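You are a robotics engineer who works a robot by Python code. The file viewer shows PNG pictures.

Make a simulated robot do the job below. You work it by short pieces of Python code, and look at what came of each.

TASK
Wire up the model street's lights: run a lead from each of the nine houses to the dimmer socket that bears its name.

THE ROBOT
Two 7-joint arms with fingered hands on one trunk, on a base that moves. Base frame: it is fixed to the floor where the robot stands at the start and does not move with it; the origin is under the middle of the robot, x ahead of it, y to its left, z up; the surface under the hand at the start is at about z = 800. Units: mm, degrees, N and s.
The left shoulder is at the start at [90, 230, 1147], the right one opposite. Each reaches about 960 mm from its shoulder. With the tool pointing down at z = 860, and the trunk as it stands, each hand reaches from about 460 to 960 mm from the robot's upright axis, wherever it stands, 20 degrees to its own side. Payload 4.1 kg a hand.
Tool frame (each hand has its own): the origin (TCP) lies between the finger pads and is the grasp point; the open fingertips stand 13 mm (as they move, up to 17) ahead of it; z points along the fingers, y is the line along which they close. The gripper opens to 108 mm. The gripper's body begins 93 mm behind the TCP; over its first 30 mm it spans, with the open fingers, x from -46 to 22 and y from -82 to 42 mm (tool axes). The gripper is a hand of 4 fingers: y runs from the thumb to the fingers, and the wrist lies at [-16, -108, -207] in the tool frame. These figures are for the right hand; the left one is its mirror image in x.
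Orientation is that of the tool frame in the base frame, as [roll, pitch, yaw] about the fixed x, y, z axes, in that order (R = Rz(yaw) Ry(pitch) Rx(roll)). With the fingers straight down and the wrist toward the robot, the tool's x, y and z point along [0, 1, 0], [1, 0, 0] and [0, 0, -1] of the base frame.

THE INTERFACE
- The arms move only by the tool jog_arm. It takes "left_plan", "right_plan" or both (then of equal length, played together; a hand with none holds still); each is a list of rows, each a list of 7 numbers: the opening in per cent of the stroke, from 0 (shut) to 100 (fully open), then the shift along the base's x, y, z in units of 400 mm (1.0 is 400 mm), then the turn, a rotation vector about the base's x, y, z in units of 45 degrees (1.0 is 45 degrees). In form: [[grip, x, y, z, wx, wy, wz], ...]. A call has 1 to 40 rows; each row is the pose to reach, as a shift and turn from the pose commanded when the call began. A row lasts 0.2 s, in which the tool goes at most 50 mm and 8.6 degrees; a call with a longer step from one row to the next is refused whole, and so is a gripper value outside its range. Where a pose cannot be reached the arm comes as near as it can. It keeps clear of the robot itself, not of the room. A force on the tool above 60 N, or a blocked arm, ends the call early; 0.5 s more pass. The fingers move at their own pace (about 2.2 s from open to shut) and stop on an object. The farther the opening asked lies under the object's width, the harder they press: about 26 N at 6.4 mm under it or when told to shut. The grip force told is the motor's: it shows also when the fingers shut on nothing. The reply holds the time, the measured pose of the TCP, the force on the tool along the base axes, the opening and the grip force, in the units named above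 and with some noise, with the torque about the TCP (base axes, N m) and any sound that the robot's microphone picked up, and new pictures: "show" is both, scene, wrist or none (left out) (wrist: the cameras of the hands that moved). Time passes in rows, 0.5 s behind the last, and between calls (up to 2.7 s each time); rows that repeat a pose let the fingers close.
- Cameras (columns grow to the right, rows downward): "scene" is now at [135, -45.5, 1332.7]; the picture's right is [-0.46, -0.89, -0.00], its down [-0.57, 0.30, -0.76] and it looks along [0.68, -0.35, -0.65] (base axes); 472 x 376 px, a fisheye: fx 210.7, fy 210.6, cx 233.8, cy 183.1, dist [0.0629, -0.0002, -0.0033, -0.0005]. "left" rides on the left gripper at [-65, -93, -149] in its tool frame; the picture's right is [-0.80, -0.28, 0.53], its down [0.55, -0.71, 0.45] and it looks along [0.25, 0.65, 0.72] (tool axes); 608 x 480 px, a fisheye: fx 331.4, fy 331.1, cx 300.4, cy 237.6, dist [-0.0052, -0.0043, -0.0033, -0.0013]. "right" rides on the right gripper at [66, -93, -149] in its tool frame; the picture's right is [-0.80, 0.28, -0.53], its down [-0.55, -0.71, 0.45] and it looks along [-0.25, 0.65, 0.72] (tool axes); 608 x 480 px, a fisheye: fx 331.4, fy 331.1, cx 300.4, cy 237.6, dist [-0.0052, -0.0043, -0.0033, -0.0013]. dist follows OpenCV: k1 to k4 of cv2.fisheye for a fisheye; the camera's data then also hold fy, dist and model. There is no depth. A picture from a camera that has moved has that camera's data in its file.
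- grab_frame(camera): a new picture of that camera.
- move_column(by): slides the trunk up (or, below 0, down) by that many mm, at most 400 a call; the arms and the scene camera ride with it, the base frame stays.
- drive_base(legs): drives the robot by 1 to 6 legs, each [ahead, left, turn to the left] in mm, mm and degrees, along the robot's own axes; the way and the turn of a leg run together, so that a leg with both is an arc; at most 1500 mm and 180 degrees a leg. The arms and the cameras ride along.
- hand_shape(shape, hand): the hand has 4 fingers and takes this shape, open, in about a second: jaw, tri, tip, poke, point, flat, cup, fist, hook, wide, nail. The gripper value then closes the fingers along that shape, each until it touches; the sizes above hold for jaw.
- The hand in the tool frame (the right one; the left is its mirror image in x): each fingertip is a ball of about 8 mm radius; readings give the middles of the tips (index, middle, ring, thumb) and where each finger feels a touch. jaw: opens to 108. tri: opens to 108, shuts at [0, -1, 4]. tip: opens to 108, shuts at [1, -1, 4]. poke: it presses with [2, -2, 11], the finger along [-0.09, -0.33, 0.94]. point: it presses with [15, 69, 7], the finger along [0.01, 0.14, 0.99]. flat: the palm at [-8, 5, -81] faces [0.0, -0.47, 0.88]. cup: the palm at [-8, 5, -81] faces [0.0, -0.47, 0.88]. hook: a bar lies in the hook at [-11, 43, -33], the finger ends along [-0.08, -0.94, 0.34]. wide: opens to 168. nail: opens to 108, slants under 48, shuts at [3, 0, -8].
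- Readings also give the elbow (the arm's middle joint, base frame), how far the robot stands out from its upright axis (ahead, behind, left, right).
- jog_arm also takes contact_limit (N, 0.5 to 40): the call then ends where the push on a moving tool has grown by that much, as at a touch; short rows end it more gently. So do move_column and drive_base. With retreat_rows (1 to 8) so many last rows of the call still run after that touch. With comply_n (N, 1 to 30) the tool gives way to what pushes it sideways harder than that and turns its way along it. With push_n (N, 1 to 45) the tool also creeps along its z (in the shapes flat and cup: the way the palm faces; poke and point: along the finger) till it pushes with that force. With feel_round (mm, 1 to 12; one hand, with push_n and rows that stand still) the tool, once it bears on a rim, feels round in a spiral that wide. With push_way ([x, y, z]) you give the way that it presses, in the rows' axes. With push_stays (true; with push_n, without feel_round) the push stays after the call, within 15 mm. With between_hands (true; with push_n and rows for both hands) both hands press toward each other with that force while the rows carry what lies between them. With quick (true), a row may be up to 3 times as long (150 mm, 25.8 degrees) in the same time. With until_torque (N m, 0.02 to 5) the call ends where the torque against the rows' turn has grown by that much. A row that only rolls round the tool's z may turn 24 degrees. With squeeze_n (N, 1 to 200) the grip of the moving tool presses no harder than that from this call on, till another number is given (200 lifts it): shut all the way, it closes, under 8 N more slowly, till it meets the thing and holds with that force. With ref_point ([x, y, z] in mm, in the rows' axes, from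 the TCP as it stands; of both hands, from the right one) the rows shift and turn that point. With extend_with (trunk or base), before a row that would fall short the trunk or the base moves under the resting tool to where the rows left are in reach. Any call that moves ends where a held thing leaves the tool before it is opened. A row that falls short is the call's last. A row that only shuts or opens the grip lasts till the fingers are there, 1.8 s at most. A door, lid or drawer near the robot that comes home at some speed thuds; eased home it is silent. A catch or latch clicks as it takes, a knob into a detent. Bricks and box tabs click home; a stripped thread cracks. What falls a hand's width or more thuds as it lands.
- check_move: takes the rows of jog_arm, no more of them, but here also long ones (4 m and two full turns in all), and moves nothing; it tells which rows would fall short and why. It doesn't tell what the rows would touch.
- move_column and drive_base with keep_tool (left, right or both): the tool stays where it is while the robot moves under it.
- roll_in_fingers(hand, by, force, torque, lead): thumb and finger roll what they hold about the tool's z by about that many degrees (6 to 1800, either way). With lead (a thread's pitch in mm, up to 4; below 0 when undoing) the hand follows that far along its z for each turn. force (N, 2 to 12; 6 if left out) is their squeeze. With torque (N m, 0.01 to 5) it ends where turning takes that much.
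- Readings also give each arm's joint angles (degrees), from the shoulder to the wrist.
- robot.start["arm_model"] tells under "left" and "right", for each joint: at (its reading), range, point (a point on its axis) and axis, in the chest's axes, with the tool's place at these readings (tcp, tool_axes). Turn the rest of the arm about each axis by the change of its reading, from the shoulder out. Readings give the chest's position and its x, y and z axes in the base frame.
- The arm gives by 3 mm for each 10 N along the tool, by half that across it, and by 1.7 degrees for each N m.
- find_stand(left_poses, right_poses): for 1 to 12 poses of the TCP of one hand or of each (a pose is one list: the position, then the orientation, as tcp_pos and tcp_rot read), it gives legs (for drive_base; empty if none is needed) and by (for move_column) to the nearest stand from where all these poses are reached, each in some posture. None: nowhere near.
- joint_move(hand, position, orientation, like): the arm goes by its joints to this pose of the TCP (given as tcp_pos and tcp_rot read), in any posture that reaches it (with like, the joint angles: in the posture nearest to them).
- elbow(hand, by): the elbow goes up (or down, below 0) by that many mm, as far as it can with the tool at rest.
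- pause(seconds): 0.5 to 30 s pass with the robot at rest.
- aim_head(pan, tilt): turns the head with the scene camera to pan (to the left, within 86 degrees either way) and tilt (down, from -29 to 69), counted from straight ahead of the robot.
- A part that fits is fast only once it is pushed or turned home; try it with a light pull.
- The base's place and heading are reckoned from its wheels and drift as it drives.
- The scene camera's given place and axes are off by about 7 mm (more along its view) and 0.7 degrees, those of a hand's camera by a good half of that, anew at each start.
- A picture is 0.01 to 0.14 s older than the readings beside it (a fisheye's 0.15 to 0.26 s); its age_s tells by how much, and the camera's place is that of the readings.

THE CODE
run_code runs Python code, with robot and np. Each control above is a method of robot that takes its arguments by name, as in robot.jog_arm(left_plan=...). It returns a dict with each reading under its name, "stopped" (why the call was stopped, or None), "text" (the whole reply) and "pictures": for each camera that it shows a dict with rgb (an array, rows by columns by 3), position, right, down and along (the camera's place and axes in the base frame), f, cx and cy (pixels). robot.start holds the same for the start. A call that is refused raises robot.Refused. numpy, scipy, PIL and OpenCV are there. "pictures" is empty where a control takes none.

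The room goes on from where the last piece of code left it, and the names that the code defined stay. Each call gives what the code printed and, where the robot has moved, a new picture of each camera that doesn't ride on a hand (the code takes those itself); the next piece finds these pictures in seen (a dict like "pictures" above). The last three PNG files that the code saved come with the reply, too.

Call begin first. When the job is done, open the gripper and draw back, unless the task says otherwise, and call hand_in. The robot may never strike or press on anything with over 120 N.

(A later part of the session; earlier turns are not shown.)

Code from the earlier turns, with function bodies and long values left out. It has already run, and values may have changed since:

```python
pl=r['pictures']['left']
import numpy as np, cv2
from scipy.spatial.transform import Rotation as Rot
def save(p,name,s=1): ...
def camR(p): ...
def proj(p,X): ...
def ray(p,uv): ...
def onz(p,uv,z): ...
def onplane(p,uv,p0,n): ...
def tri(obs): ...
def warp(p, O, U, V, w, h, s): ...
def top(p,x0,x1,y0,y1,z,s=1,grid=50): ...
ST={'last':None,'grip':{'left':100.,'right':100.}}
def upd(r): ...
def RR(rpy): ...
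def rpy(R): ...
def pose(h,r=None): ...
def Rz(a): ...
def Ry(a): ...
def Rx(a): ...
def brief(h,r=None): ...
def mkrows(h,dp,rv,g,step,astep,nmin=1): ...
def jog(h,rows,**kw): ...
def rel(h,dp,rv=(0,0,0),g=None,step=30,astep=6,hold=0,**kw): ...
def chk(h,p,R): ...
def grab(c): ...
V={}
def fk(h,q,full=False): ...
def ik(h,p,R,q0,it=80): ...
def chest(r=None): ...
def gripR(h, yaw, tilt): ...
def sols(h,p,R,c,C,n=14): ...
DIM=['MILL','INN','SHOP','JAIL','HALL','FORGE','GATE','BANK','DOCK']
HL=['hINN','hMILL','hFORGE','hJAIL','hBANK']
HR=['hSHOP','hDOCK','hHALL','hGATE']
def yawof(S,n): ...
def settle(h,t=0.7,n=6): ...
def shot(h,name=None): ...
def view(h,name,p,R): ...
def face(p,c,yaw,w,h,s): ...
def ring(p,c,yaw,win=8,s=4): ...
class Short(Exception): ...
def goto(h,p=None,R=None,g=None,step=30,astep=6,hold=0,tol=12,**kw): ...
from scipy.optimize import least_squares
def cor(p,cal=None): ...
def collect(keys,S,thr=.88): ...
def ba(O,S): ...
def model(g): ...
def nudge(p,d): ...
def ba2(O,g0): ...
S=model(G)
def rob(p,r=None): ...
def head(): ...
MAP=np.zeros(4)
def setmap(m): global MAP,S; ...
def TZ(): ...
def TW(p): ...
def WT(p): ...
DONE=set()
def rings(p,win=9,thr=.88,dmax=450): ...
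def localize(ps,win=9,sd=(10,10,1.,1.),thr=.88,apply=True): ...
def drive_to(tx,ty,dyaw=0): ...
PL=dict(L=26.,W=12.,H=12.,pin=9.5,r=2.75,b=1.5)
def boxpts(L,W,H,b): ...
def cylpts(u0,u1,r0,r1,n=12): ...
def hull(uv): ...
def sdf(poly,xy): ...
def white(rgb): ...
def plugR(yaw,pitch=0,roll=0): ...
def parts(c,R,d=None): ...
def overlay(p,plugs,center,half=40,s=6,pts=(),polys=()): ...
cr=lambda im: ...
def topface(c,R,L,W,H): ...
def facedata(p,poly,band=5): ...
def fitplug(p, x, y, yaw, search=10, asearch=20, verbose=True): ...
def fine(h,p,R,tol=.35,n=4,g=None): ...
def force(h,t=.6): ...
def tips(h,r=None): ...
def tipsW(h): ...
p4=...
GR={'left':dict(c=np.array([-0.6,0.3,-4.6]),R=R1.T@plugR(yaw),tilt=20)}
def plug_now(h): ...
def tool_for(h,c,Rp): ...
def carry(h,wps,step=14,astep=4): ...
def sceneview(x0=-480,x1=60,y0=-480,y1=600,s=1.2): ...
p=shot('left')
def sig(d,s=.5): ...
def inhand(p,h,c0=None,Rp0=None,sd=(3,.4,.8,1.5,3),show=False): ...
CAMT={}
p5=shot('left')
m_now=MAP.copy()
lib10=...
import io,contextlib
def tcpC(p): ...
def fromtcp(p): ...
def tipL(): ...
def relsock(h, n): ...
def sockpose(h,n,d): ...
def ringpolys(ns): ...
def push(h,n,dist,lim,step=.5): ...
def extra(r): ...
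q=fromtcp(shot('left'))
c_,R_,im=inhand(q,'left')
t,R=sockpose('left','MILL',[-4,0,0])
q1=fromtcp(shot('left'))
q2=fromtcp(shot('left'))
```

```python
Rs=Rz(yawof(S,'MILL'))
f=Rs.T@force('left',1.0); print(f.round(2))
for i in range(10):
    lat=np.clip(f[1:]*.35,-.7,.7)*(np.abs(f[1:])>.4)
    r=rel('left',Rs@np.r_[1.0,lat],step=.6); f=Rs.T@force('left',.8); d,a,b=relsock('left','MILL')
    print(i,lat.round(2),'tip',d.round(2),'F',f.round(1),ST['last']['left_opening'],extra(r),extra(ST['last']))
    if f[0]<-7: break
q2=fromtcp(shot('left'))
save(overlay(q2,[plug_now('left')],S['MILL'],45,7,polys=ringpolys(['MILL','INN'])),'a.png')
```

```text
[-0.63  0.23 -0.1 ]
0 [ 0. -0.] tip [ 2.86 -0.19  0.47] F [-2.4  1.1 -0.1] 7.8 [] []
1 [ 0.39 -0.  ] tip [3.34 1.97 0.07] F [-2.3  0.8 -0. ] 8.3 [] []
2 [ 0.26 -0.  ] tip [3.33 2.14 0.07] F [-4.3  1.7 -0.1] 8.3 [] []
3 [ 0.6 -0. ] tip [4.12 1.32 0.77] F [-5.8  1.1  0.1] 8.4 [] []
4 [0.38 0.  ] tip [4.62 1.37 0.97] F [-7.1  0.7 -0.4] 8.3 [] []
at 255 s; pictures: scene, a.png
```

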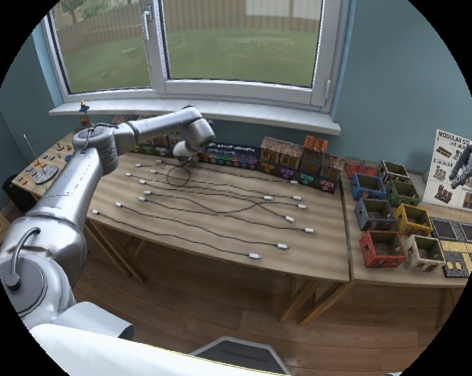

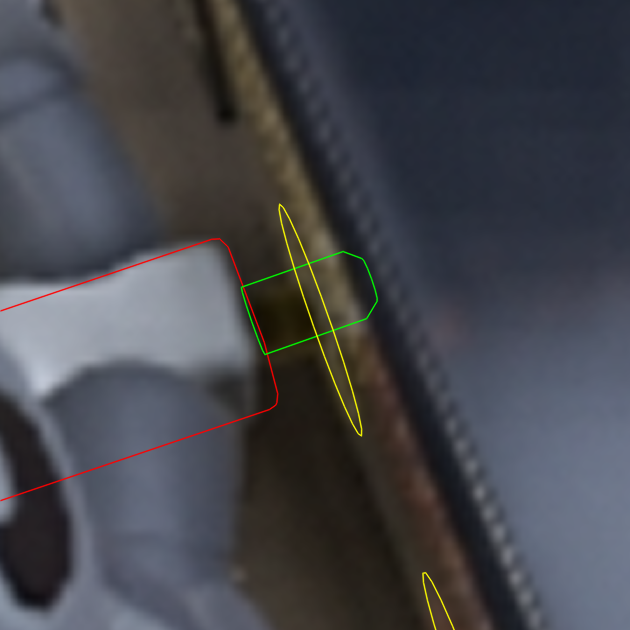

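```python
ims=[]
for i,dv in enumerate([[-1,-1,0],[0,-1,0],[0,-.7,0]]):
    r=rel('left',Rs@np.array(dv,float),step=.6); f=Rs.T@force('left',1.); d,a,b=relsock('left','MILL')
    print(i,'tip',d.round(2),'F',f.round(1),ST['last']['left_opening'],extra(r),tips('left').tolist(),ST['last']['left_touch'])
    q2=fromtcp(shot('left')); ims.append(overlay(q2,[plug_now('left')],S['MILL']-Rs[:,0]*12,36,6,polys=ringpolys(['MILL','INN'])))
save(np.hstack(ims),'a.png')
```

```text
0 tip [4.63 1.17 1.  ] F [-4.8  1.4 -0.9] 8.3 [] [[-2.8, 10.6, -7.9], [-1.9, -11.4, -10.1]] [[-1.6, 7.3, -7.7], None, None, [-0.7, -5.4, -8.0]]
1 tip [ 4.61  0.5  -0.33] F [-5.1  2.4 -0.4] 8.3 [] [[-2.8, 10.6, -7.9], [-1.9, -11.4, -10.1]] [[-1.3, 7.4, -6.8], None, None, [-0.4, -5.1, -8.2]]
2 tip [ 4.43  0.18 -0.3 ] F [-2.1  3.4 -0.5] 8.3 [] [[-2.8, 10.6, -7.9], [-1.9, -11.4, -10.1]] [[-2.4, 7.0, -7.4], None, None, [-1.2, -5.3, -7.7]]
at 263 s; pictures: scene, a.png
```

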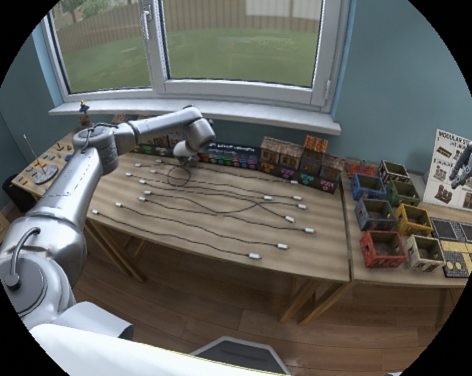

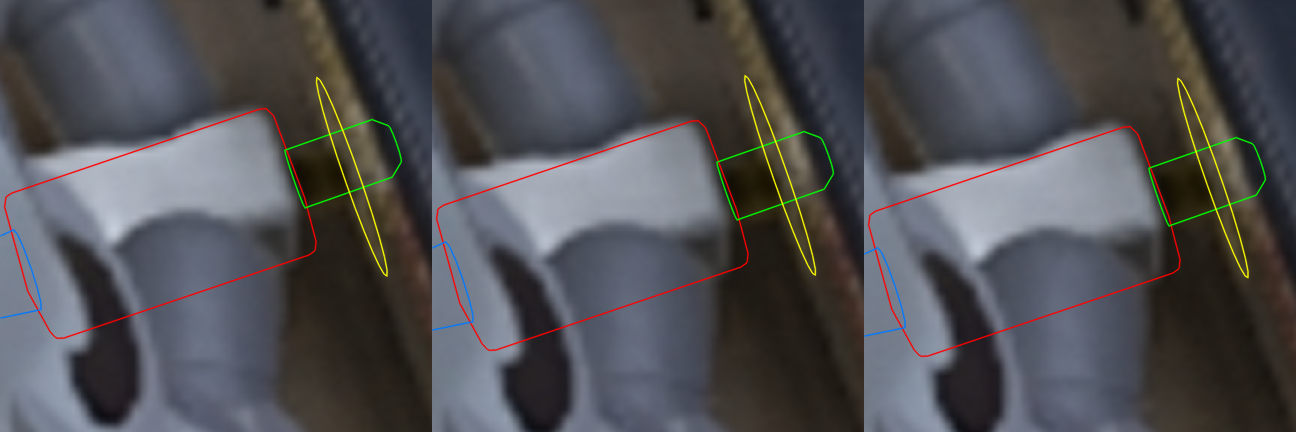

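```python
ims=[]
for i,dv in enumerate([[0,1.8,0],[0,0,-1],[0,0,-1],[0,0,-1]]):
    r=rel('left',Rs@np.array(dv,float),step=.6); f=Rs.T@force('left',1.); d,a,b=relsock('left','MILL')
    print(i,'tip',d.round(2),'F',f.round(1),ST['last']['left_opening'],extra(r))
    q2=fromtcp(shot('left')); ims.append(overlay(q2,[plug_now('left')],S['MILL']-Rs[:,0]*12,32,5,polys=ringpolys(['MILL','INN'])))
save(np.hstack(ims),'a.png')
```

```text
0 tip [ 4.48  0.65 -0.3 ] F [-3.2  0.9 -0.5] 8.3 []
1 tip [4.22 1.29 0.87] F [-4.4  1.4  0.7] 8.4 []
2 tip [ 4.49  2.44 -0.3 ] F [-3.6  1.1  1.7] 8.3 []
3 tip [ 5.48  0.71 -3.13] F [-4.2  1.6  2.5] 7.8 []
at 274 s; pictures: scene, a.png
```

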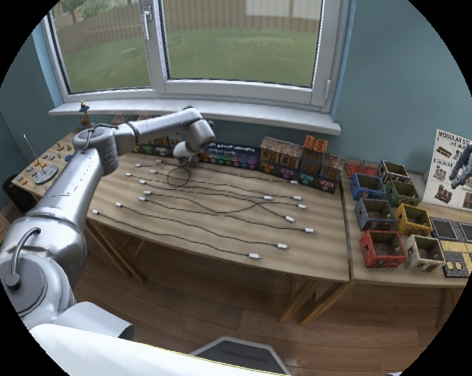

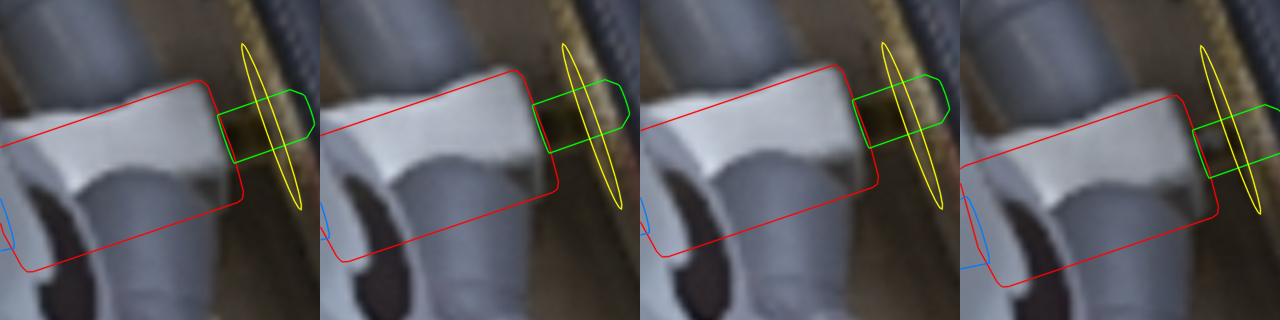

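```python
ims=[]
for i,dv in enumerate([[0,1.2,1.5],[1.5,0,0],[1.5,0,0],[1.5,0,0]]):
    r=rel('left',Rs@np.array(dv,float),step=.6); f=Rs.T@force('left',1.); d,a,b=relsock('left','MILL')
    print(i,'tip',d.round(2),'F',f.round(1),ST['last']['left_opening'],extra(r),extra(ST['last']))
    q2=fromtcp(shot('left')); ims.append(overlay(q2,[plug_now('left')],S['MILL']-Rs[:,0]*12,32,5,polys=ringpolys(['MILL','INN'])))
    if extra(r): break
save(np.hstack(ims),'a.png')
```

```text
0 tip [ 5.31  1.36 -0.23] F [-3.1 -0.9 -0.1] 8.3 [] []
1 tip [5.71 1.4  0.1 ] F [-6.  -0.6  0.1] 8.6 [] []
2 tip [ 6.64  1.17 -2.53] F [-7.5 -1.1  0.3] 9.1 [] []
3 tip [ 7.91  2.5  -0.43] F [-9.7 -1.5  0.2] 9.2 [] []
at 285 s; pictures: scene, a.png
```

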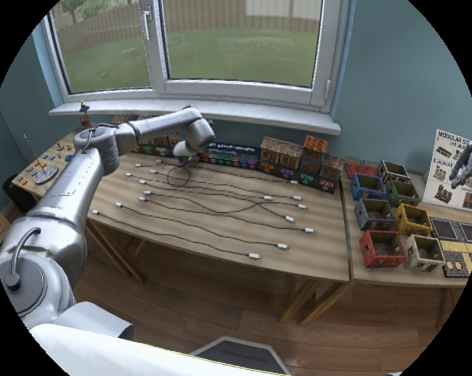

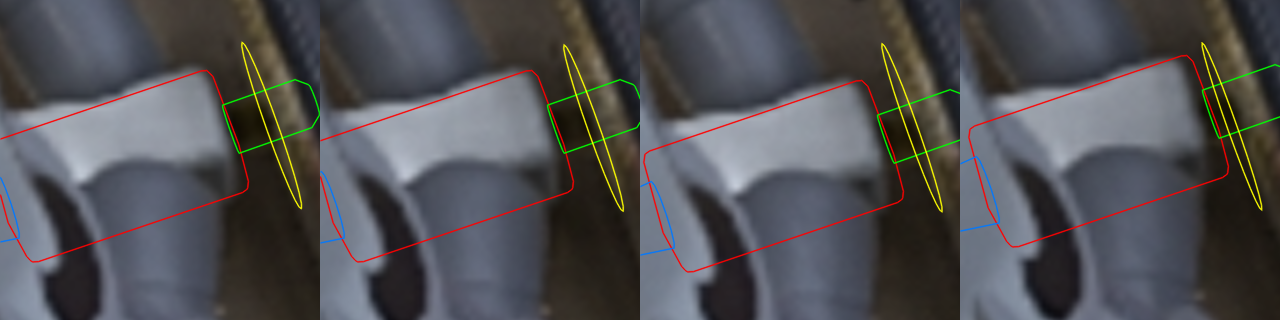

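```python
ims=[]
for i,dv in enumerate([[1.5,-.5,0],[1.5,0,0],[1.5,0,0],[1.5,0,0]]):
    r=rel('left',Rs@np.array(dv,float),step=.6); f=Rs.T@force('left',1.); d,a,b=relsock('left','MILL')
    print(i,'tip',d.round(2),'F',f.round(1),ST['last']['left_opening'],extra(r),extra(ST['last']))
    q2=fromtcp(shot('left')); ims.append(cv2.resize(q2['rgb'][260:330,280:360],None,fx=4,fy=4,interpolation=cv2.INTER_CUBIC))
    if extra(r) or f[0]<-16: break
save(np.hstack(ims),'a.png')
```

```text
0 tip [ 8.13  2.36 -0.53] F [-11.1  -0.7   0.8] 9.2 [] []
1 tip [ 7.89  1.73 -0.73] F [-15.9  -1.8  -0.4] 9.5 [] []
2 tip [ 8.2   1.73 -0.63] F [-18.4  -0.7  -0.2] 8.5 [] []
at 294 s; pictures: scene, a.png
```

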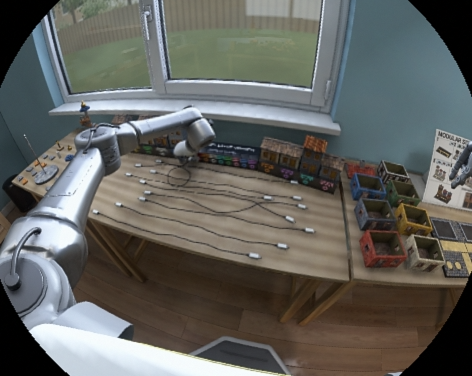

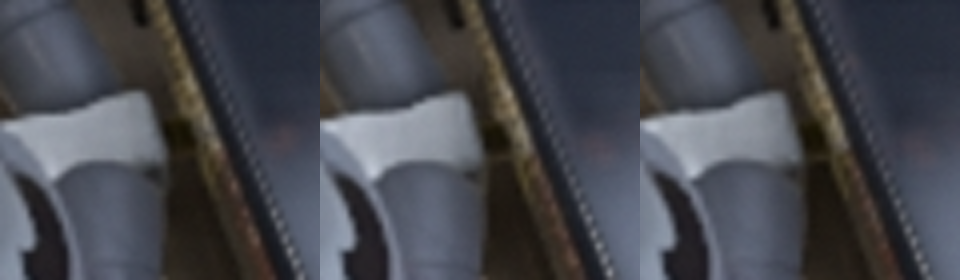

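```python
for i,dv in enumerate([[-4,0,0],[-2,0,0],[-2,0,0],[-1,0,0],[-1,0,0],[-1,0,0]]):
    r=rel('left',Rs@np.array(dv,float),step=.8); f=Rs.T@force('left',1.); d,a,b=relsock('left','MILL')
    print(i,'tip',d.round(2),'F',f.round(1),ST['last']['left_opening'],extra(r),extra(ST['last']))
    if f[0]>2: break
q2=fromtcp(shot('left')); save(cv2.resize(q2['rgb'][240:350,260:380],None,fx=6,fy=6,interpolation=cv2.INTER_CUBIC),'a.png')
```

```text
0 tip [ 8.01  1.58 -0.53] F [-7.7 -0.6 -1.1] 8.7 [] []
1 tip [ 7.39  1.71 -0.53] F [-2.  -0.7 -0.9] 8.5 [] []
2 tip [ 5.7   2.64 -2.67] F [ 0.9 -1.  -0. ] 7.4 [] []
3 tip [ 5.47  2.92 -1.27] F [ 2.  -0.4 -0.1] 7.2 [] []
4 tip [ 5.7   1.6  -1.47] F [ 2.5 -0.2  0.1] 7.6 [] []
at 305 s; pictures: scene, a.png
```

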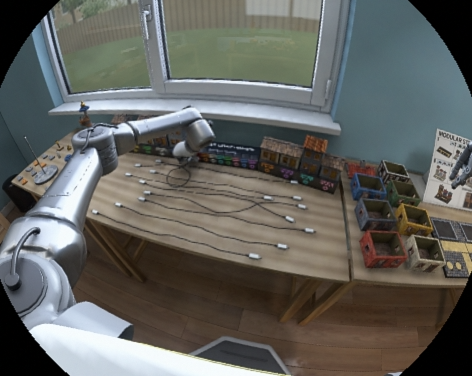

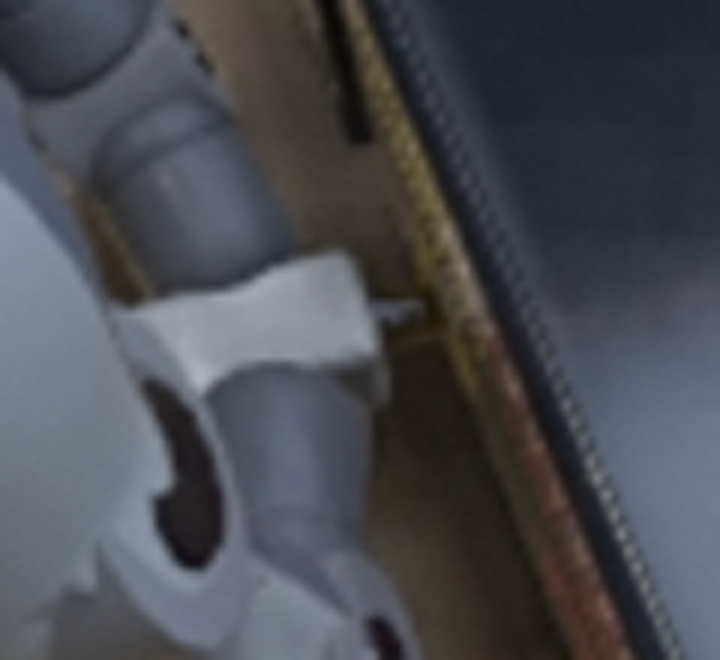

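```python
r=rel('left',Rs@np.array([7.,0,0]),step=.8); print(Rs.T@force('left'))
r=rel('left',Rs@np.array([-3.,0,0]),step=.8); print(Rs.T@force('left'))
r=jog('left',[[25,0,0,0,0,0,0]]*2); print(extra(r),Rs.T@force('left'))
rel('left',Rs@np.array([-10.,0,45]),step=6)
qs=[]
for tp,a,tl in [([-70,140,60],0,30),([-85,200,50],-60,30)]:
    goto('left',TW(tp),gripR('left',yawof(S,'HALL')+a,tl),step=20); qs.append(fromtcp(shot('left'))); brief('left')
DONE.add('MILL')
ims=[]
for q in qs:
    localize([q],thr=.8,sd=(3,3,3,.1)); cs=S['MILL']-Rs[:,0]*PL['L']/2
    ims.append(overlay(q,[(cs,Rs)],cs,40,8))
save(np.hstack(ims),'a.png')
```

```text
[-12.78291498  -1.31167241  -0.2       ]
[-4.59393892 -0.59120654 -0.61      ]
[] [-0.4219204   0.09840311  0.13      ]
left pos [805.4, -259.7, 861.5] rot [179.9, 29.9, 174.4] F [-0.7, -0.7, -0.4] open 27.9 gf 0.1 J [72, 61, -75, 86, -136, 88, -36] stop None
left pos [799.2, -197.3, 848.9] rot [-180.0, 30.1, 114.2] F [0.3, 0.6, 0.1] open 27.9 gf 0.0 J [61, 80, -79, 77, -89, 23, -126] stop None
loc ['INN', 'SHOP', 'JAIL', 'hJAIL', 'hBANK'] [ 0.54 -0.19  0.22  0.47] rms px 0.18
loc ['INN', 'SHOP', 'JAIL', 'HALL', 'FORGE', 'hBANK'] [ 1.11 -0.49  0.47  0.37] rms px 0.16
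at 320 s; pictures: scene, a.png
```

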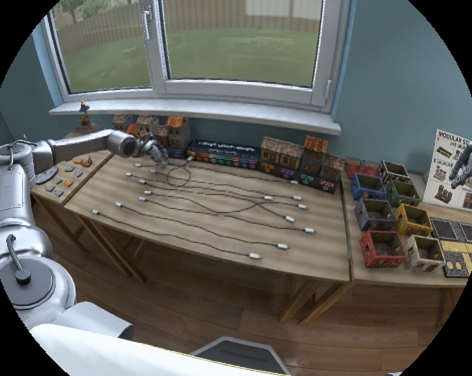

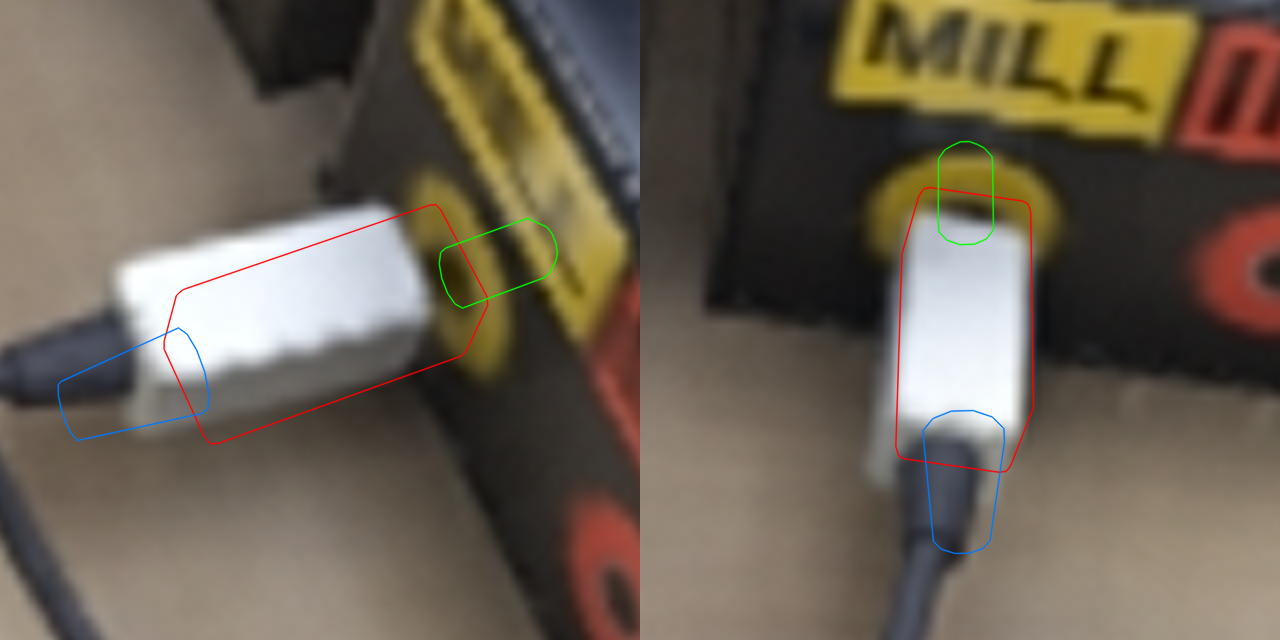

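```python
lib11=r'''
GRP={'D':DIM,'L':HL,'R':HR}
def grp(n): return 'D' if n in DIM else 'L' if n in HL else 'R'
def locgrp(ps,g,win=9,sd=(4,4,2,.3),thr=.8,apply=True,quiet=False):
    O=[o for p in ps for o in rings(p,win,thr) if o[1] in GRP[g]]
    if not O: print('no rings',g); return None
    c=np.mean([S[o[1]] for o in O],0)
    def f(m): return np.r_[np.concatenate([(proj(p,Rz(m[3])@(S[n]-c)+c+m[:3])-uv)/.12 for p,n,uv,sc in O]),m/np.array(sd)]
    s=least_squares(f,np.zeros(4),loss='soft_l1'); m=s.x
    if not quiet: print('loc',g,[o[1] for o in O],m.round(2),'rms px %.2f'%(s.fun[:-4].std()*.12))
    if apply:
        for n in GRP[g]: S[n]=Rz(m[3])@(S[n]-c)+c+m[:3]
    return m
def fit3d(ps,c0,R0_,sd=(5,5,5,10,15,8),it=3):
    v=np.zeros(6); P=lambda v:(c0+R0_@v[:3],R0_@plugR(v[3],v[4],v[5]))
    for k in range(it):
        D=[facedata(p,proj(p,topface(*P(v),PL['Lt'],PL['Wt'],PL['H'])),[8,5,3][min(k,2)]) for p in ps]
        f=lambda v:np.r_[np.concatenate([sig(sdf(proj(p,topface(*P(v),PL['Lt'],PL['Wt'],PL['H'])),xy),[1.2,.7,.5][min(k,2)])-m for p,(xy,m) in zip(ps,D)]),v/np.array(sd)]
        v=least_squares(f,v,x_scale=[1,1,1,3,3,3],loss='soft_l1',f_scale=.4).x
    return v,P(v)
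def regcam(p,g):
    # the picture with its camera shifted so that the rings of group g fit the map
    m=locgrp([p],g,apply=False,sd=(4,4,4,.02),quiet=True); q=dict(p)
    if m is not None: q['position']=p['position']-m[:3]
    return q
'''
open('lib11.py','w').write(lib11); exec(lib11)
for q in qs+[fromtcp(p)]:
    locgrp([q],'D',apply=False,sd=(4,4,1,1)); locgrp([q],'L',apply=False,sd=(4,4,1,1))
locgrp(qs,'D',sd=(4,4,1,1)); Rs=Rz(yawof(S,'MILL')); cs=S['MILL']-Rs[:,0]*PL['L']/2
q2s=[regcam(q,'D') for q in qs]
v,(cp,Rp)=fit3d(q2s,cs+Rs@[-3,0,2],Rs@plugR(0,-8)); print(v.round(1))
print('centre',Rs.T@(cp-S['MILL']),'tip',Rs.T@(cp+Rp[:,0]*tipL()-S['MILL']),'axis',Rs.T@Rp[:,0])
save(np.hstack([overlay(q,[(cp,Rp)],cs,40,7) for q in q2s]),'a.png')
```

```text
loc D ['INN', 'SHOP', 'JAIL'] [-0.8   0.31  0.2  -0.14] rms px 0.02
loc L ['hJAIL', 'hBANK'] [-1.1   0.49 -0.44 -0.11] rms px 0.01
loc D ['INN', 'SHOP', 'JAIL', 'HALL', 'FORGE'] [-0.04  0.08  0.08 -0.3 ] rms px 0.02
loc L ['hBANK'] [-0.09 -0.07 -0.01  0.  ] rms px 0.00
loc D ['INN', 'SHOP', 'JAIL'] [-1.54  1.63 -0.05 -0.1 ] rms px 0.02
loc L ['hBANK'] [-1.33  1.28  0.03  0.  ] rms px 0.00
loc D ['INN', 'SHOP', 'JAIL', 'INN', 'SHOP', 'JAIL', 'HALL', 'FORGE'] [-0.65  0.32  0.31  0.1 ] rms px 0.28
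[-2.7  1.5 -1.  -4.1  3.4  0.6]
centre [-18.4373494    1.53200496   1.35482967] tip [ 3.58324578 -0.06581516 -0.42361316] axis [ 0.9941578  -0.07213635 -0.08029087]
at 320 s; pictures: a.png
```

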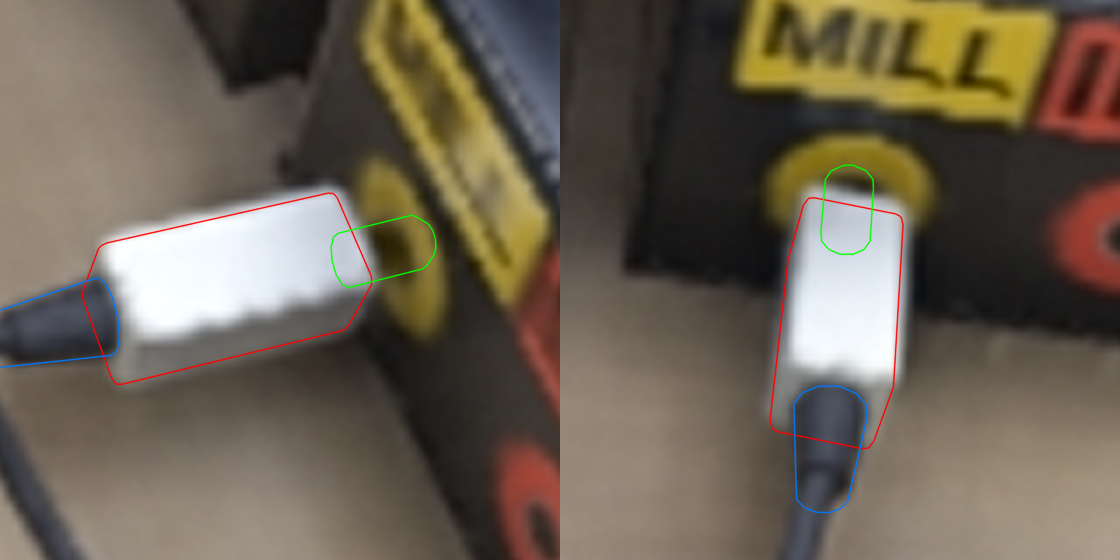

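```python
PM=(cp.copy(),Rp.copy(),S['MILL'].copy())
goto('left',TW([-75,140,55]),gripR('left',yawof(S,'HALL'),30),step=20)
def camrel(q,g='D'):
    m=locgrp([q],g,apply=False,sd=(4,4,4,.02),quiet=True); return q['tcp'][0]-m[:3]
q=fromtcp(shot('left')); a0=camrel(q); r0=q['tcp'][0]; cum=np.zeros(3)
for dv in [[3,0,0],[0,0,-5],[0,-2,0],[10,0,0],[0,1,1],[-1,-1,-1],[0,0,-8]]:
    dv=np.array(dv,float); rel('left',dv,step=2); cum+=dv; q=fromtcp(shot('left'))
    print(cum,'true-cmd',(camrel(q)-a0-cum).round(2),'read-cmd',(q['tcp'][0]-r0-cum).round(2),'camplace-based',(camrel(dict(cor({k:v for k,v in grab('left').items()}|{'hand':'left'}),tcp=(tcpC(dict(grab('left'),hand='left'))[0],0)))-a0-cum).round(2))
```

```text
[3. 0. 0.] true-cmd [-0.58  0.1   0.31] read-cmd [ 0.6 -0.1 -0.7] camplace-based [-0.77 -0.02  0.45]
[ 3.  0. -5.] true-cmd [ 0.05 -0.19 -0.09] read-cmd [ 0.8 -0.7 -1.2] camplace-based [-0.06 -0.29  0.04]
[ 3. -2. -5.] true-cmd [0.18 0.12 0.16] read-cmd [ 0.1  0.1 -1. ] camplace-based [-0.05 -0.03  0.3 ]
[13. -2. -5.] true-cmd [-0.47  0.07 -0.47] read-cmd [ 0.  -0.4 -1. ] camplace-based [-0.37  0.14 -0.49]
[13. -1. -4.] true-cmd [-0.21 -0.17 -0.38] read-cmd [-0.3 -0.6 -1.3] camplace-based [-0.35 -0.26 -0.24]
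[12. -2. -5.] true-cmd [-0.24 -0.04 -0.22] read-cmd [ 0.4  0.1 -0.8] camplace-based [-0.3   0.03 -0.25]
[ 12.  -2. -13.] true-cmd [-0.64  0.48 -0.81] read-cmd [ 0.4  0.6 -2.1] camplace-based [-0.79  0.38 -0.65]
at 336 s; pictures: scene
```

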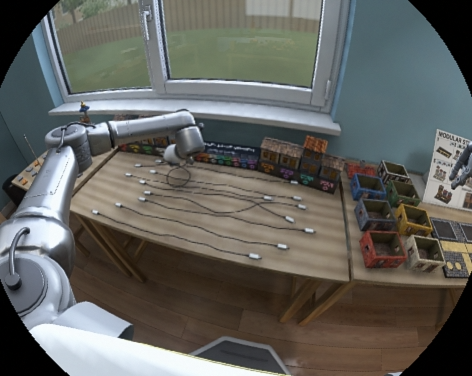

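```python
lib12=r'''
CMD={}
PINCH={'left':np.array([-1.8,0.,-8.3]),'right':np.array([1.8,0.,-8.3])}
def sync(h):
    q=fromtcp(shot(h)); CMD[h]=(q['tcp'][0].copy(),q['tcp'][1].copy()); return q
def cshot(h):
    # picture placed at the commanded pose
    q=shot(h); q['tcp']=(CMD[h][0].copy(),CMD[h][1].copy()); return fromtcp(q)
def mv(h,p=None,R=None,g=None,step=3,astep=2,**kw):
    p0,R0_=CMD[h]; p=p0 if p is None else np.asarray(p,float); R=R0_ if R is None else R
    r=rel(h,p-p0,np.degrees(Rot.from_matrix(R@R0_.T).as_rotvec()),g,step,astep,**kw)
    if r['stopped']: settle(h,.5,1); CMD[h]=(p0+(p-p0)*np.clip((pose(h)[0]-p0)@(p-p0)/max((p-p0)@(p-p0),1e-6),0,1),R)
    else: CMD[h]=(p,R)
    return r
def dv(h,d,**kw): return mv(h,CMD[h][0]+np.asarray(d,float),**kw)
def crop(q,X,half=40,s=5):
    return overlay(q,[],X,half,s)
def touch(h): return [t for t in ST['last'].get(h+'_touch',[None]*4)]
'''
open('lib12.py','w').write(lib12); exec(lib12)
h='left'; q=sync(h); locgrp([q],'D',sd=(4,4,4,.1)); Rs=Rz(yawof(S,'MILL'))
cp=PM[0]-PM[2]+S['MILL']+Rs@[.7,0,0]; Rp=PM[1]
gp=cp-5*Rp[:,0]; Rg=gripR(h,yawof(S,'MILL')-2,30); t=gp-Rg@PINCH[h]
mv(h,t+[0,0,20],Rg,step=8); r=mv(h,t,Rg,step=2,contact_limit=3); print(r['stopped'],force(h))
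q1=cshot(h)
r=jog(h,[[0,0,0,0,0,0,0]]*3,squeeze_n=60); print((Rs.T@force(h)).round(1),touch(h)); brief(h)
q2=cshot(h)
off=Rs.T@(gp-S['MILL']); print(off)
mv(h,CMD[h][0]-Rs@[0,off[1],off[2]],gripR(h,yawof(S,'MILL'),30),step=.6); print((Rs.T@force(h)).round(1),touch(h))
q3=cshot(h)
save(np.hstack([overlay(q,[(cp,Rp)],cp,40,5) for q in (q1,q2,q3)]),'a.png')
```

```text
loc D ['INN', 'SHOP', 'JAIL'] [ 0.27  0.35 -0.97 -0.21] rms px 0.05
None [ 0.33  0.26 -0.01]
[ 0.3  1.8 -0.2] [[-2.8, 6.6, -6.9], None, None, [-2.0, -6.7, -8.3]]
left pos [856.2, -271.1, 811.9] rot [-179.9, 29.9, 172.6] F [0.9, 1.1, 0.7] open 6.8 gf 26.0 J [71, 53, -76, 71, -138, 79, -40] stop None
[-22.71480839   1.80830121   1.75628403]
[0.2 2.  0.5] [[-3.0, 6.4, -8.6], None, None, [-2.3, -6.6, -9.6]]
at 348 s; pictures: scene, a.png
```

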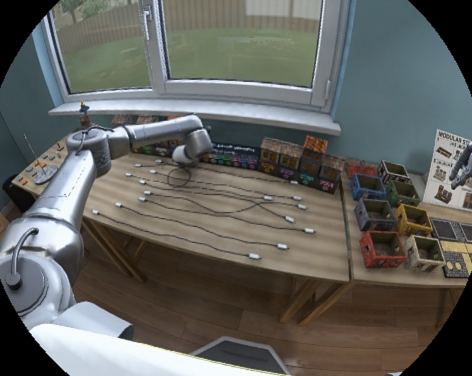

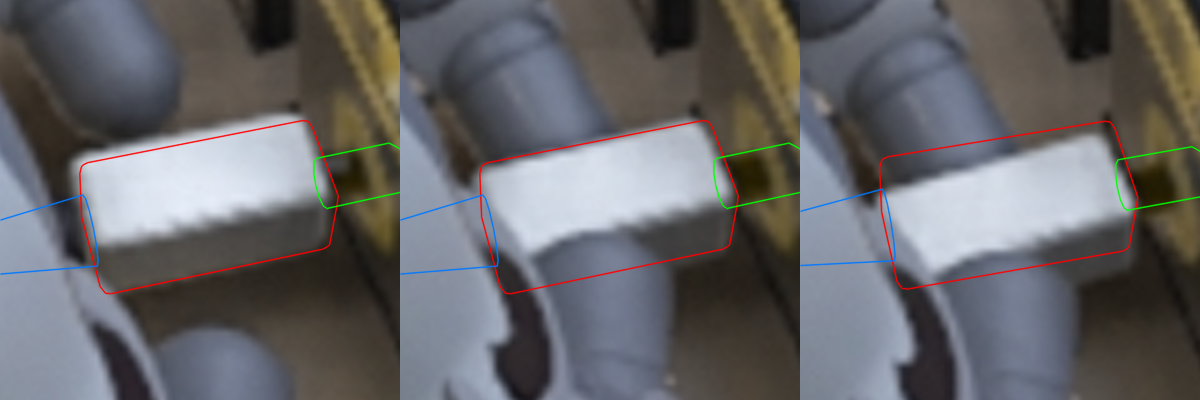

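```python
dv(h,Rs@[0,.6,0],step=.6)
ims=[]
for i in range(12):
    r=dv(h,Rs@[1.2,0,0],step=.6); f=Rs.T@force(h,.6)
    print(i,(Rs.T@(CMD[h][0]+CMD[h][1]@PINCH[h]-S['MILL'])).round(1),'F',f.round(1),ST['last']['left_opening'],ST['last']['left_finger_force'],touch(h)[3],extra(r),extra(ST['last']))
    if i%3==2 or extra(r) or f[0]<-15: ims.append(cv2.resize(grab(h)['rgb'][250:330,270:370],None,fx=3.5,fy=3.5,interpolation=cv2.INTER_CUBIC))
    if extra(r) or f[0]<-15: break
save(np.hstack(ims),'a.png')
```

```text
0 [-21.5   0.5   0. ] F [-3.   1.3  0.5] 7.3 26.1 [-2.7, -5.9, -8.8] [] []
1 [-20.3   0.5   0. ] F [-5.5  1.2  0.2] 7.6 25.8 [-2.0, -5.9, -7.9] [] []
2 [-19.1   0.5   0. ] F [-7.4  0.9  0.4] 7.3 26.4 [-2.0, -6.0, -8.4] [] []
3 [-17.9   0.5   0. ] F [-8.1  1.1  0.6] 7.1 25.8 [-2.5, -6.0, -8.9] [] []
4 [-16.7   0.5   0. ] F [-8.2  0.1 -0. ] 7.1 25.8 [-1.6, -6.1, -9.0] [] []
5 [-15.5   0.5   0. ] F [-7.8  0.8  0.5] 7.1 25.8 [-2.1, -6.2, -9.0] [] []
6 [-14.3   0.5   0. ] F [-8.3  0.5  0.2] 7.2 26.0 [-2.2, -5.5, -8.7] ['heard: snap'] []
at 361 s; pictures: scene, a.png
```

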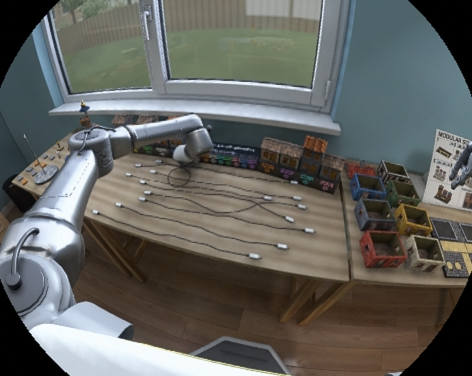

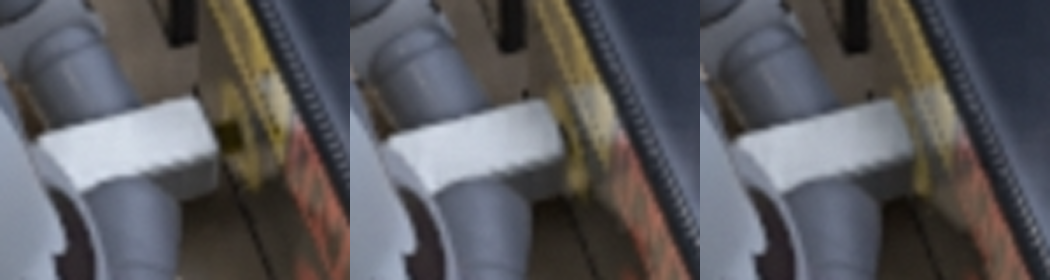

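```python
for d_ in [1.2,1.2,-5,-1.5,-1.5]:
    r=dv(h,Rs@[d_,0,0],step=.8); f=Rs.T@force(h,.6)
    print(d_,(Rs.T@(CMD[h][0]+CMD[h][1]@PINCH[h]-S['MILL'])).round(1),'F',f.round(1),touch(h)[3],extra(r))
r=dv(h,Rs@[1.5,0,0],step=.8); print(Rs.T@force(h,.6))
r=jog(h,[[20,0,0,0,0,0,0]]*2); print(extra(r))
dv(h,Rs@[-10,0,40],step=6); dv(h,Rs@[-25,0,0],step=10)
q=sync(h); locgrp([q],'D',sd=(4,4,4,.1)); cs=S['MILL']-Rs[:,0]*PL['L']/2
save(overlay(q,[(cs,Rs)],cs,40,7),'a.png')
```

```text
1.2 [-13.1   0.5   0. ] F [-8.8  1.7 -0.1] [-2.1, -5.7, -9.4] []
1.2 [-11.9   0.5   0. ] F [-12.8   1.4   0.3] [-1.5, -6.6, -7.8] []
-5 [-16.9   0.5   0. ] F [-1.   2.3 -0.1] [-2.4, -5.9, -8.6] []
-1.5 [-18.4   0.5   0. ] F [2.7 2.2 0.1] [-2.5, -5.1, -9.0] []
-1.5 [-19.9   0.5   0. ] F [7.1 1.8 0.4] [-2.2, -6.4, -8.9] []
[4.73528851 1.49567467 0.44      ]
[]
loc D ['INN', 'SHOP', 'JAIL'] [-0.29 -0.64  0.85  0.07] rms px 0.03
at 377 s; pictures: scene, a.png
```

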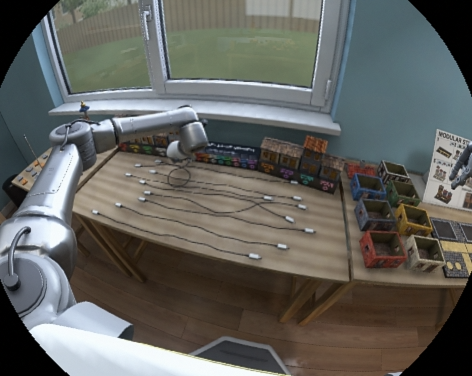

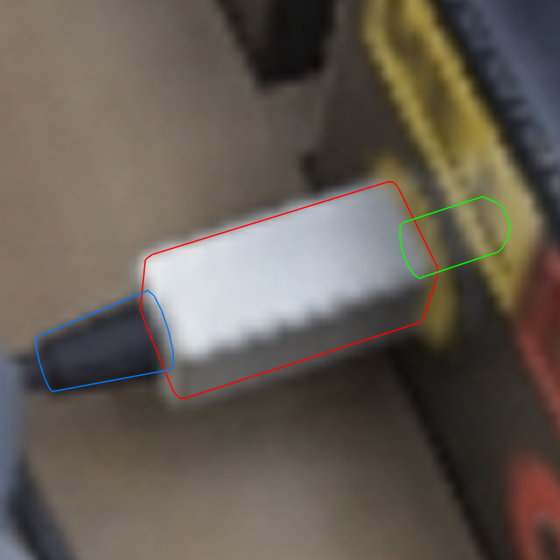

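```python
goto('left',TW([-200,150,200]),gripR('left',head()-40,20))
r=upd(robot.hand_shape(shape='tip',hand='left')); r=jog('left',[[20,0,0,0,0,0,0]]*2)
goto('left',rob([500,450,1180]),gripR('left',head()-65,10)); brief('left'); print(ST['last']['left_elbow'])
ps=robot.start['pictures']['scene']
pl0=dict(pl,hand='left')
# pole top and stair top
X,e=tri([(cor(pl0),np.array([135,884])/2),(cor(V['l5']),np.array([181,5])/2)]); print('pole top ~',X.round(),WT(X).round(),e)
r=upd(robot.aim_head(pan=45,tilt=35)); q=r['pictures']['scene']; save(q,'a.png',2.5)
print(WT(onz(ps,np.array([140,420])/3,1050)),WT(onz(ps,np.array([220,565])/3,835)),WT(onz(ps,np.array([88,752])/3,835)))
```

```text
left pos [582.8, -173.3, 1180.0] rot [-179.9, 10.0, 110.0] F [0.2, -0.7, -0.8] open 21.1 gf 0.1 J [87, 110, -60, 104, -85, 78, -132] stop None
[195.9, 7.4, 1272.7]
pole top ~ [ 664.  462. 1049.] [-282.  844.  249.] [3.2371820685372374, 3.7505700415220367]
[ 69.16109977 748.8199988  249.22148275] [  4.8850308  706.38132929  34.22148275] [-284.48197756  840.61031978   34.22148275]
at 386 s; pictures: scene, a.png
```

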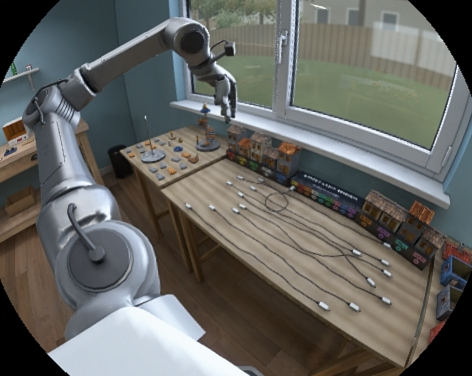

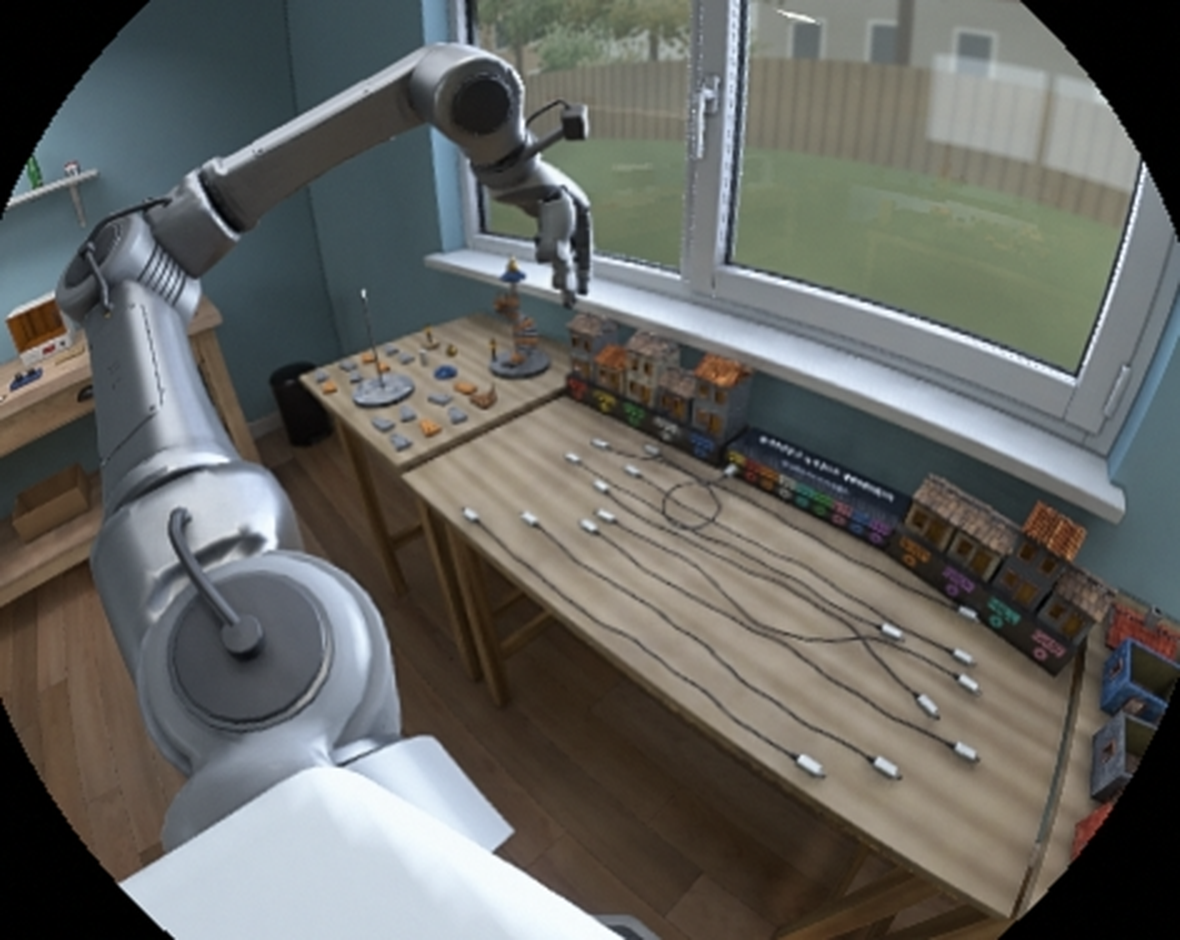

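```python
drive_to(-790,690)
r=upd(robot.aim_head(pan=-30,tilt=42))
h='right'; ty=yawof(S,'HALL')
goto(h,TW([-200,300,150]),gripR(h,ty+75,25)); brief(h)
goto(h,TW([-110,260,60]),gripR(h,ty+85,30)); q=sync(h); brief(h)
save(q,'a.png',1.5)
m=localize([q],win=20,apply=False,sd=(20,20,1,1.5))
```

```text
drive [[15.7, 942.1, 0.0]] [149.3, 385.4, -4.1] None
right pos [693.4, -87.6, 951.0] rot [-179.9, -25.1, 69.2] F [0.5, 0.3, 0.6] open 21.3 gf 0.0 J [35, 103, -49, 125, 64, -32, 80] stop None
right pos [780.1, -134.4, 862.0] rot [179.8, -30.2, 79.4] F [0.7, 0.1, 1.1] open 21.3 gf 0.0 J [40, 84, -51, 95, 96, -32, 32] stop None
loc ['hINN', 'hMILL', 'hFORGE', 'hJAIL'] [14.31 18.44  1.37  0.78] rms px 0.03
at 398 s; pictures: scene, a.png
```

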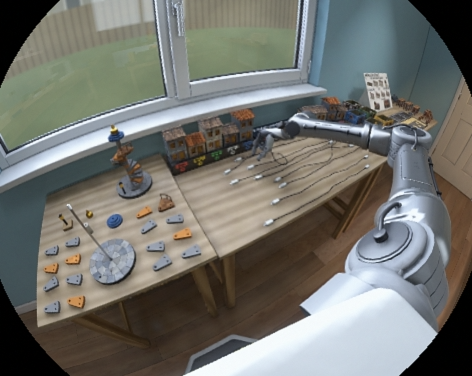

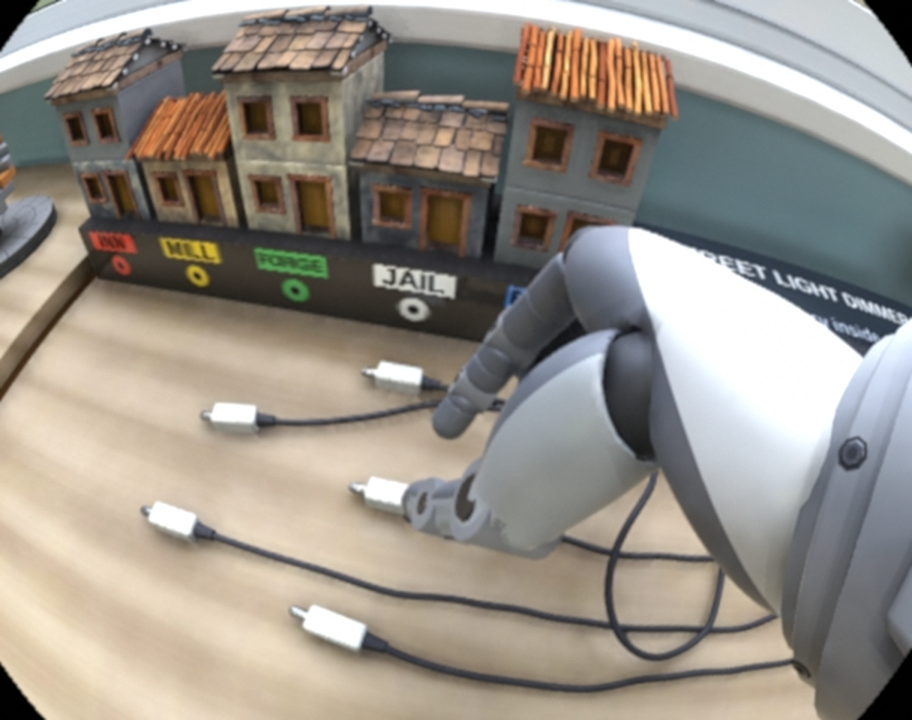

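```python
localize([q],win=20,sd=(20,20,1,1.5)); localize([q],sd=(20,20,1,1.5)); ty=yawof(S,'HALL')
lib13=r'''
def tmap(p,x0,x1,y0,y1,z=3,s=3,grid=20):
    p=cor(p); ty=yawof(S,'HALL')
    im=warp(p,TW([x1,y1,z]),Rz(ty)@[0,-1,0],Rz(ty)@[-1,0,0],y1-y0,x1-x0,s).copy(); ov=im.copy()
    xs=range(int(np.ceil(x0/grid))*grid,int(x1)+1,grid); ys=range(int(np.ceil(y0/grid))*grid,int(y1)+1,grid)
    for x in xs: cv2.line(ov,(0,int((x1-x)*s)),(im.shape[1],int((x1-x)*s)),(0,255,255),1)
    for y in ys: cv2.line(ov,(int((y1-y)*s),0),(int((y1-y)*s),im.shape[0]),(0,255,255),1)
    im=cv2.addWeighted(im,.75,ov,.25,0)
    for x in xs: cv2.putText(im,str(x),(2,int((x1-x)*s)-2),0,.4,(255,0,0),1)
    for y in ys: cv2.putText(im,str(y),(int((y1-y)*s)+2,12),0,.4,(255,0,0),1)
    return im
def findplug(q,x,y,a,**kw):
    w=TW([x,y,0]); c,yaw,sc=fitplug(q,w[0],w[1],yawof(S,'HALL')+a,verbose=False,**kw); print('plug at',WT(c)[:2].round(1),'yaw %.1f ncc %.2f'%(yaw-yawof(S,'HALL'),sc)); return c,yaw,sc
'''
open('lib13.py','w').write(lib13); exec(lib13)
goto(h,TW([-110,170,80]),gripR(h,ty+85,30)); q=sync(h); locgrp([q],'L')
save(tmap(q,-260,10,120,440,s=3.2),'a.png')
for a in [(-45,282,90),(-100,365,85),(-120,270,90),(-165,372,90),(-190,280,90)]: findplug(q,*a)
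```

```text
loc ['hINN', 'hMILL', 'hFORGE', 'hJAIL'] [14.31 18.44  1.37  0.78] rms px 0.03
loc ['hINN', 'hMILL', 'hFORGE', 'hJAIL'] [14.25 18.4   1.48  0.78] rms px 0.02
loc L ['hMILL', 'hFORGE', 'hJAIL', 'hBANK'] [ 1.71 -1.66 -1.51  0.21] rms px 0.02
plug at [-43.4 276.7] yaw 90.4 ncc 0.90
plug at [-92.3 356.7] yaw 101.0 ncc 0.91
plug at [-114.5  261.7] yaw 89.3 ncc 0.85
plug at [-158.9  362. ] yaw 91.5 ncc 0.87
plug at [-183.   270.2] yaw 83.4 ncc 0.89
at 400 s; pictures: scene, a.png
```

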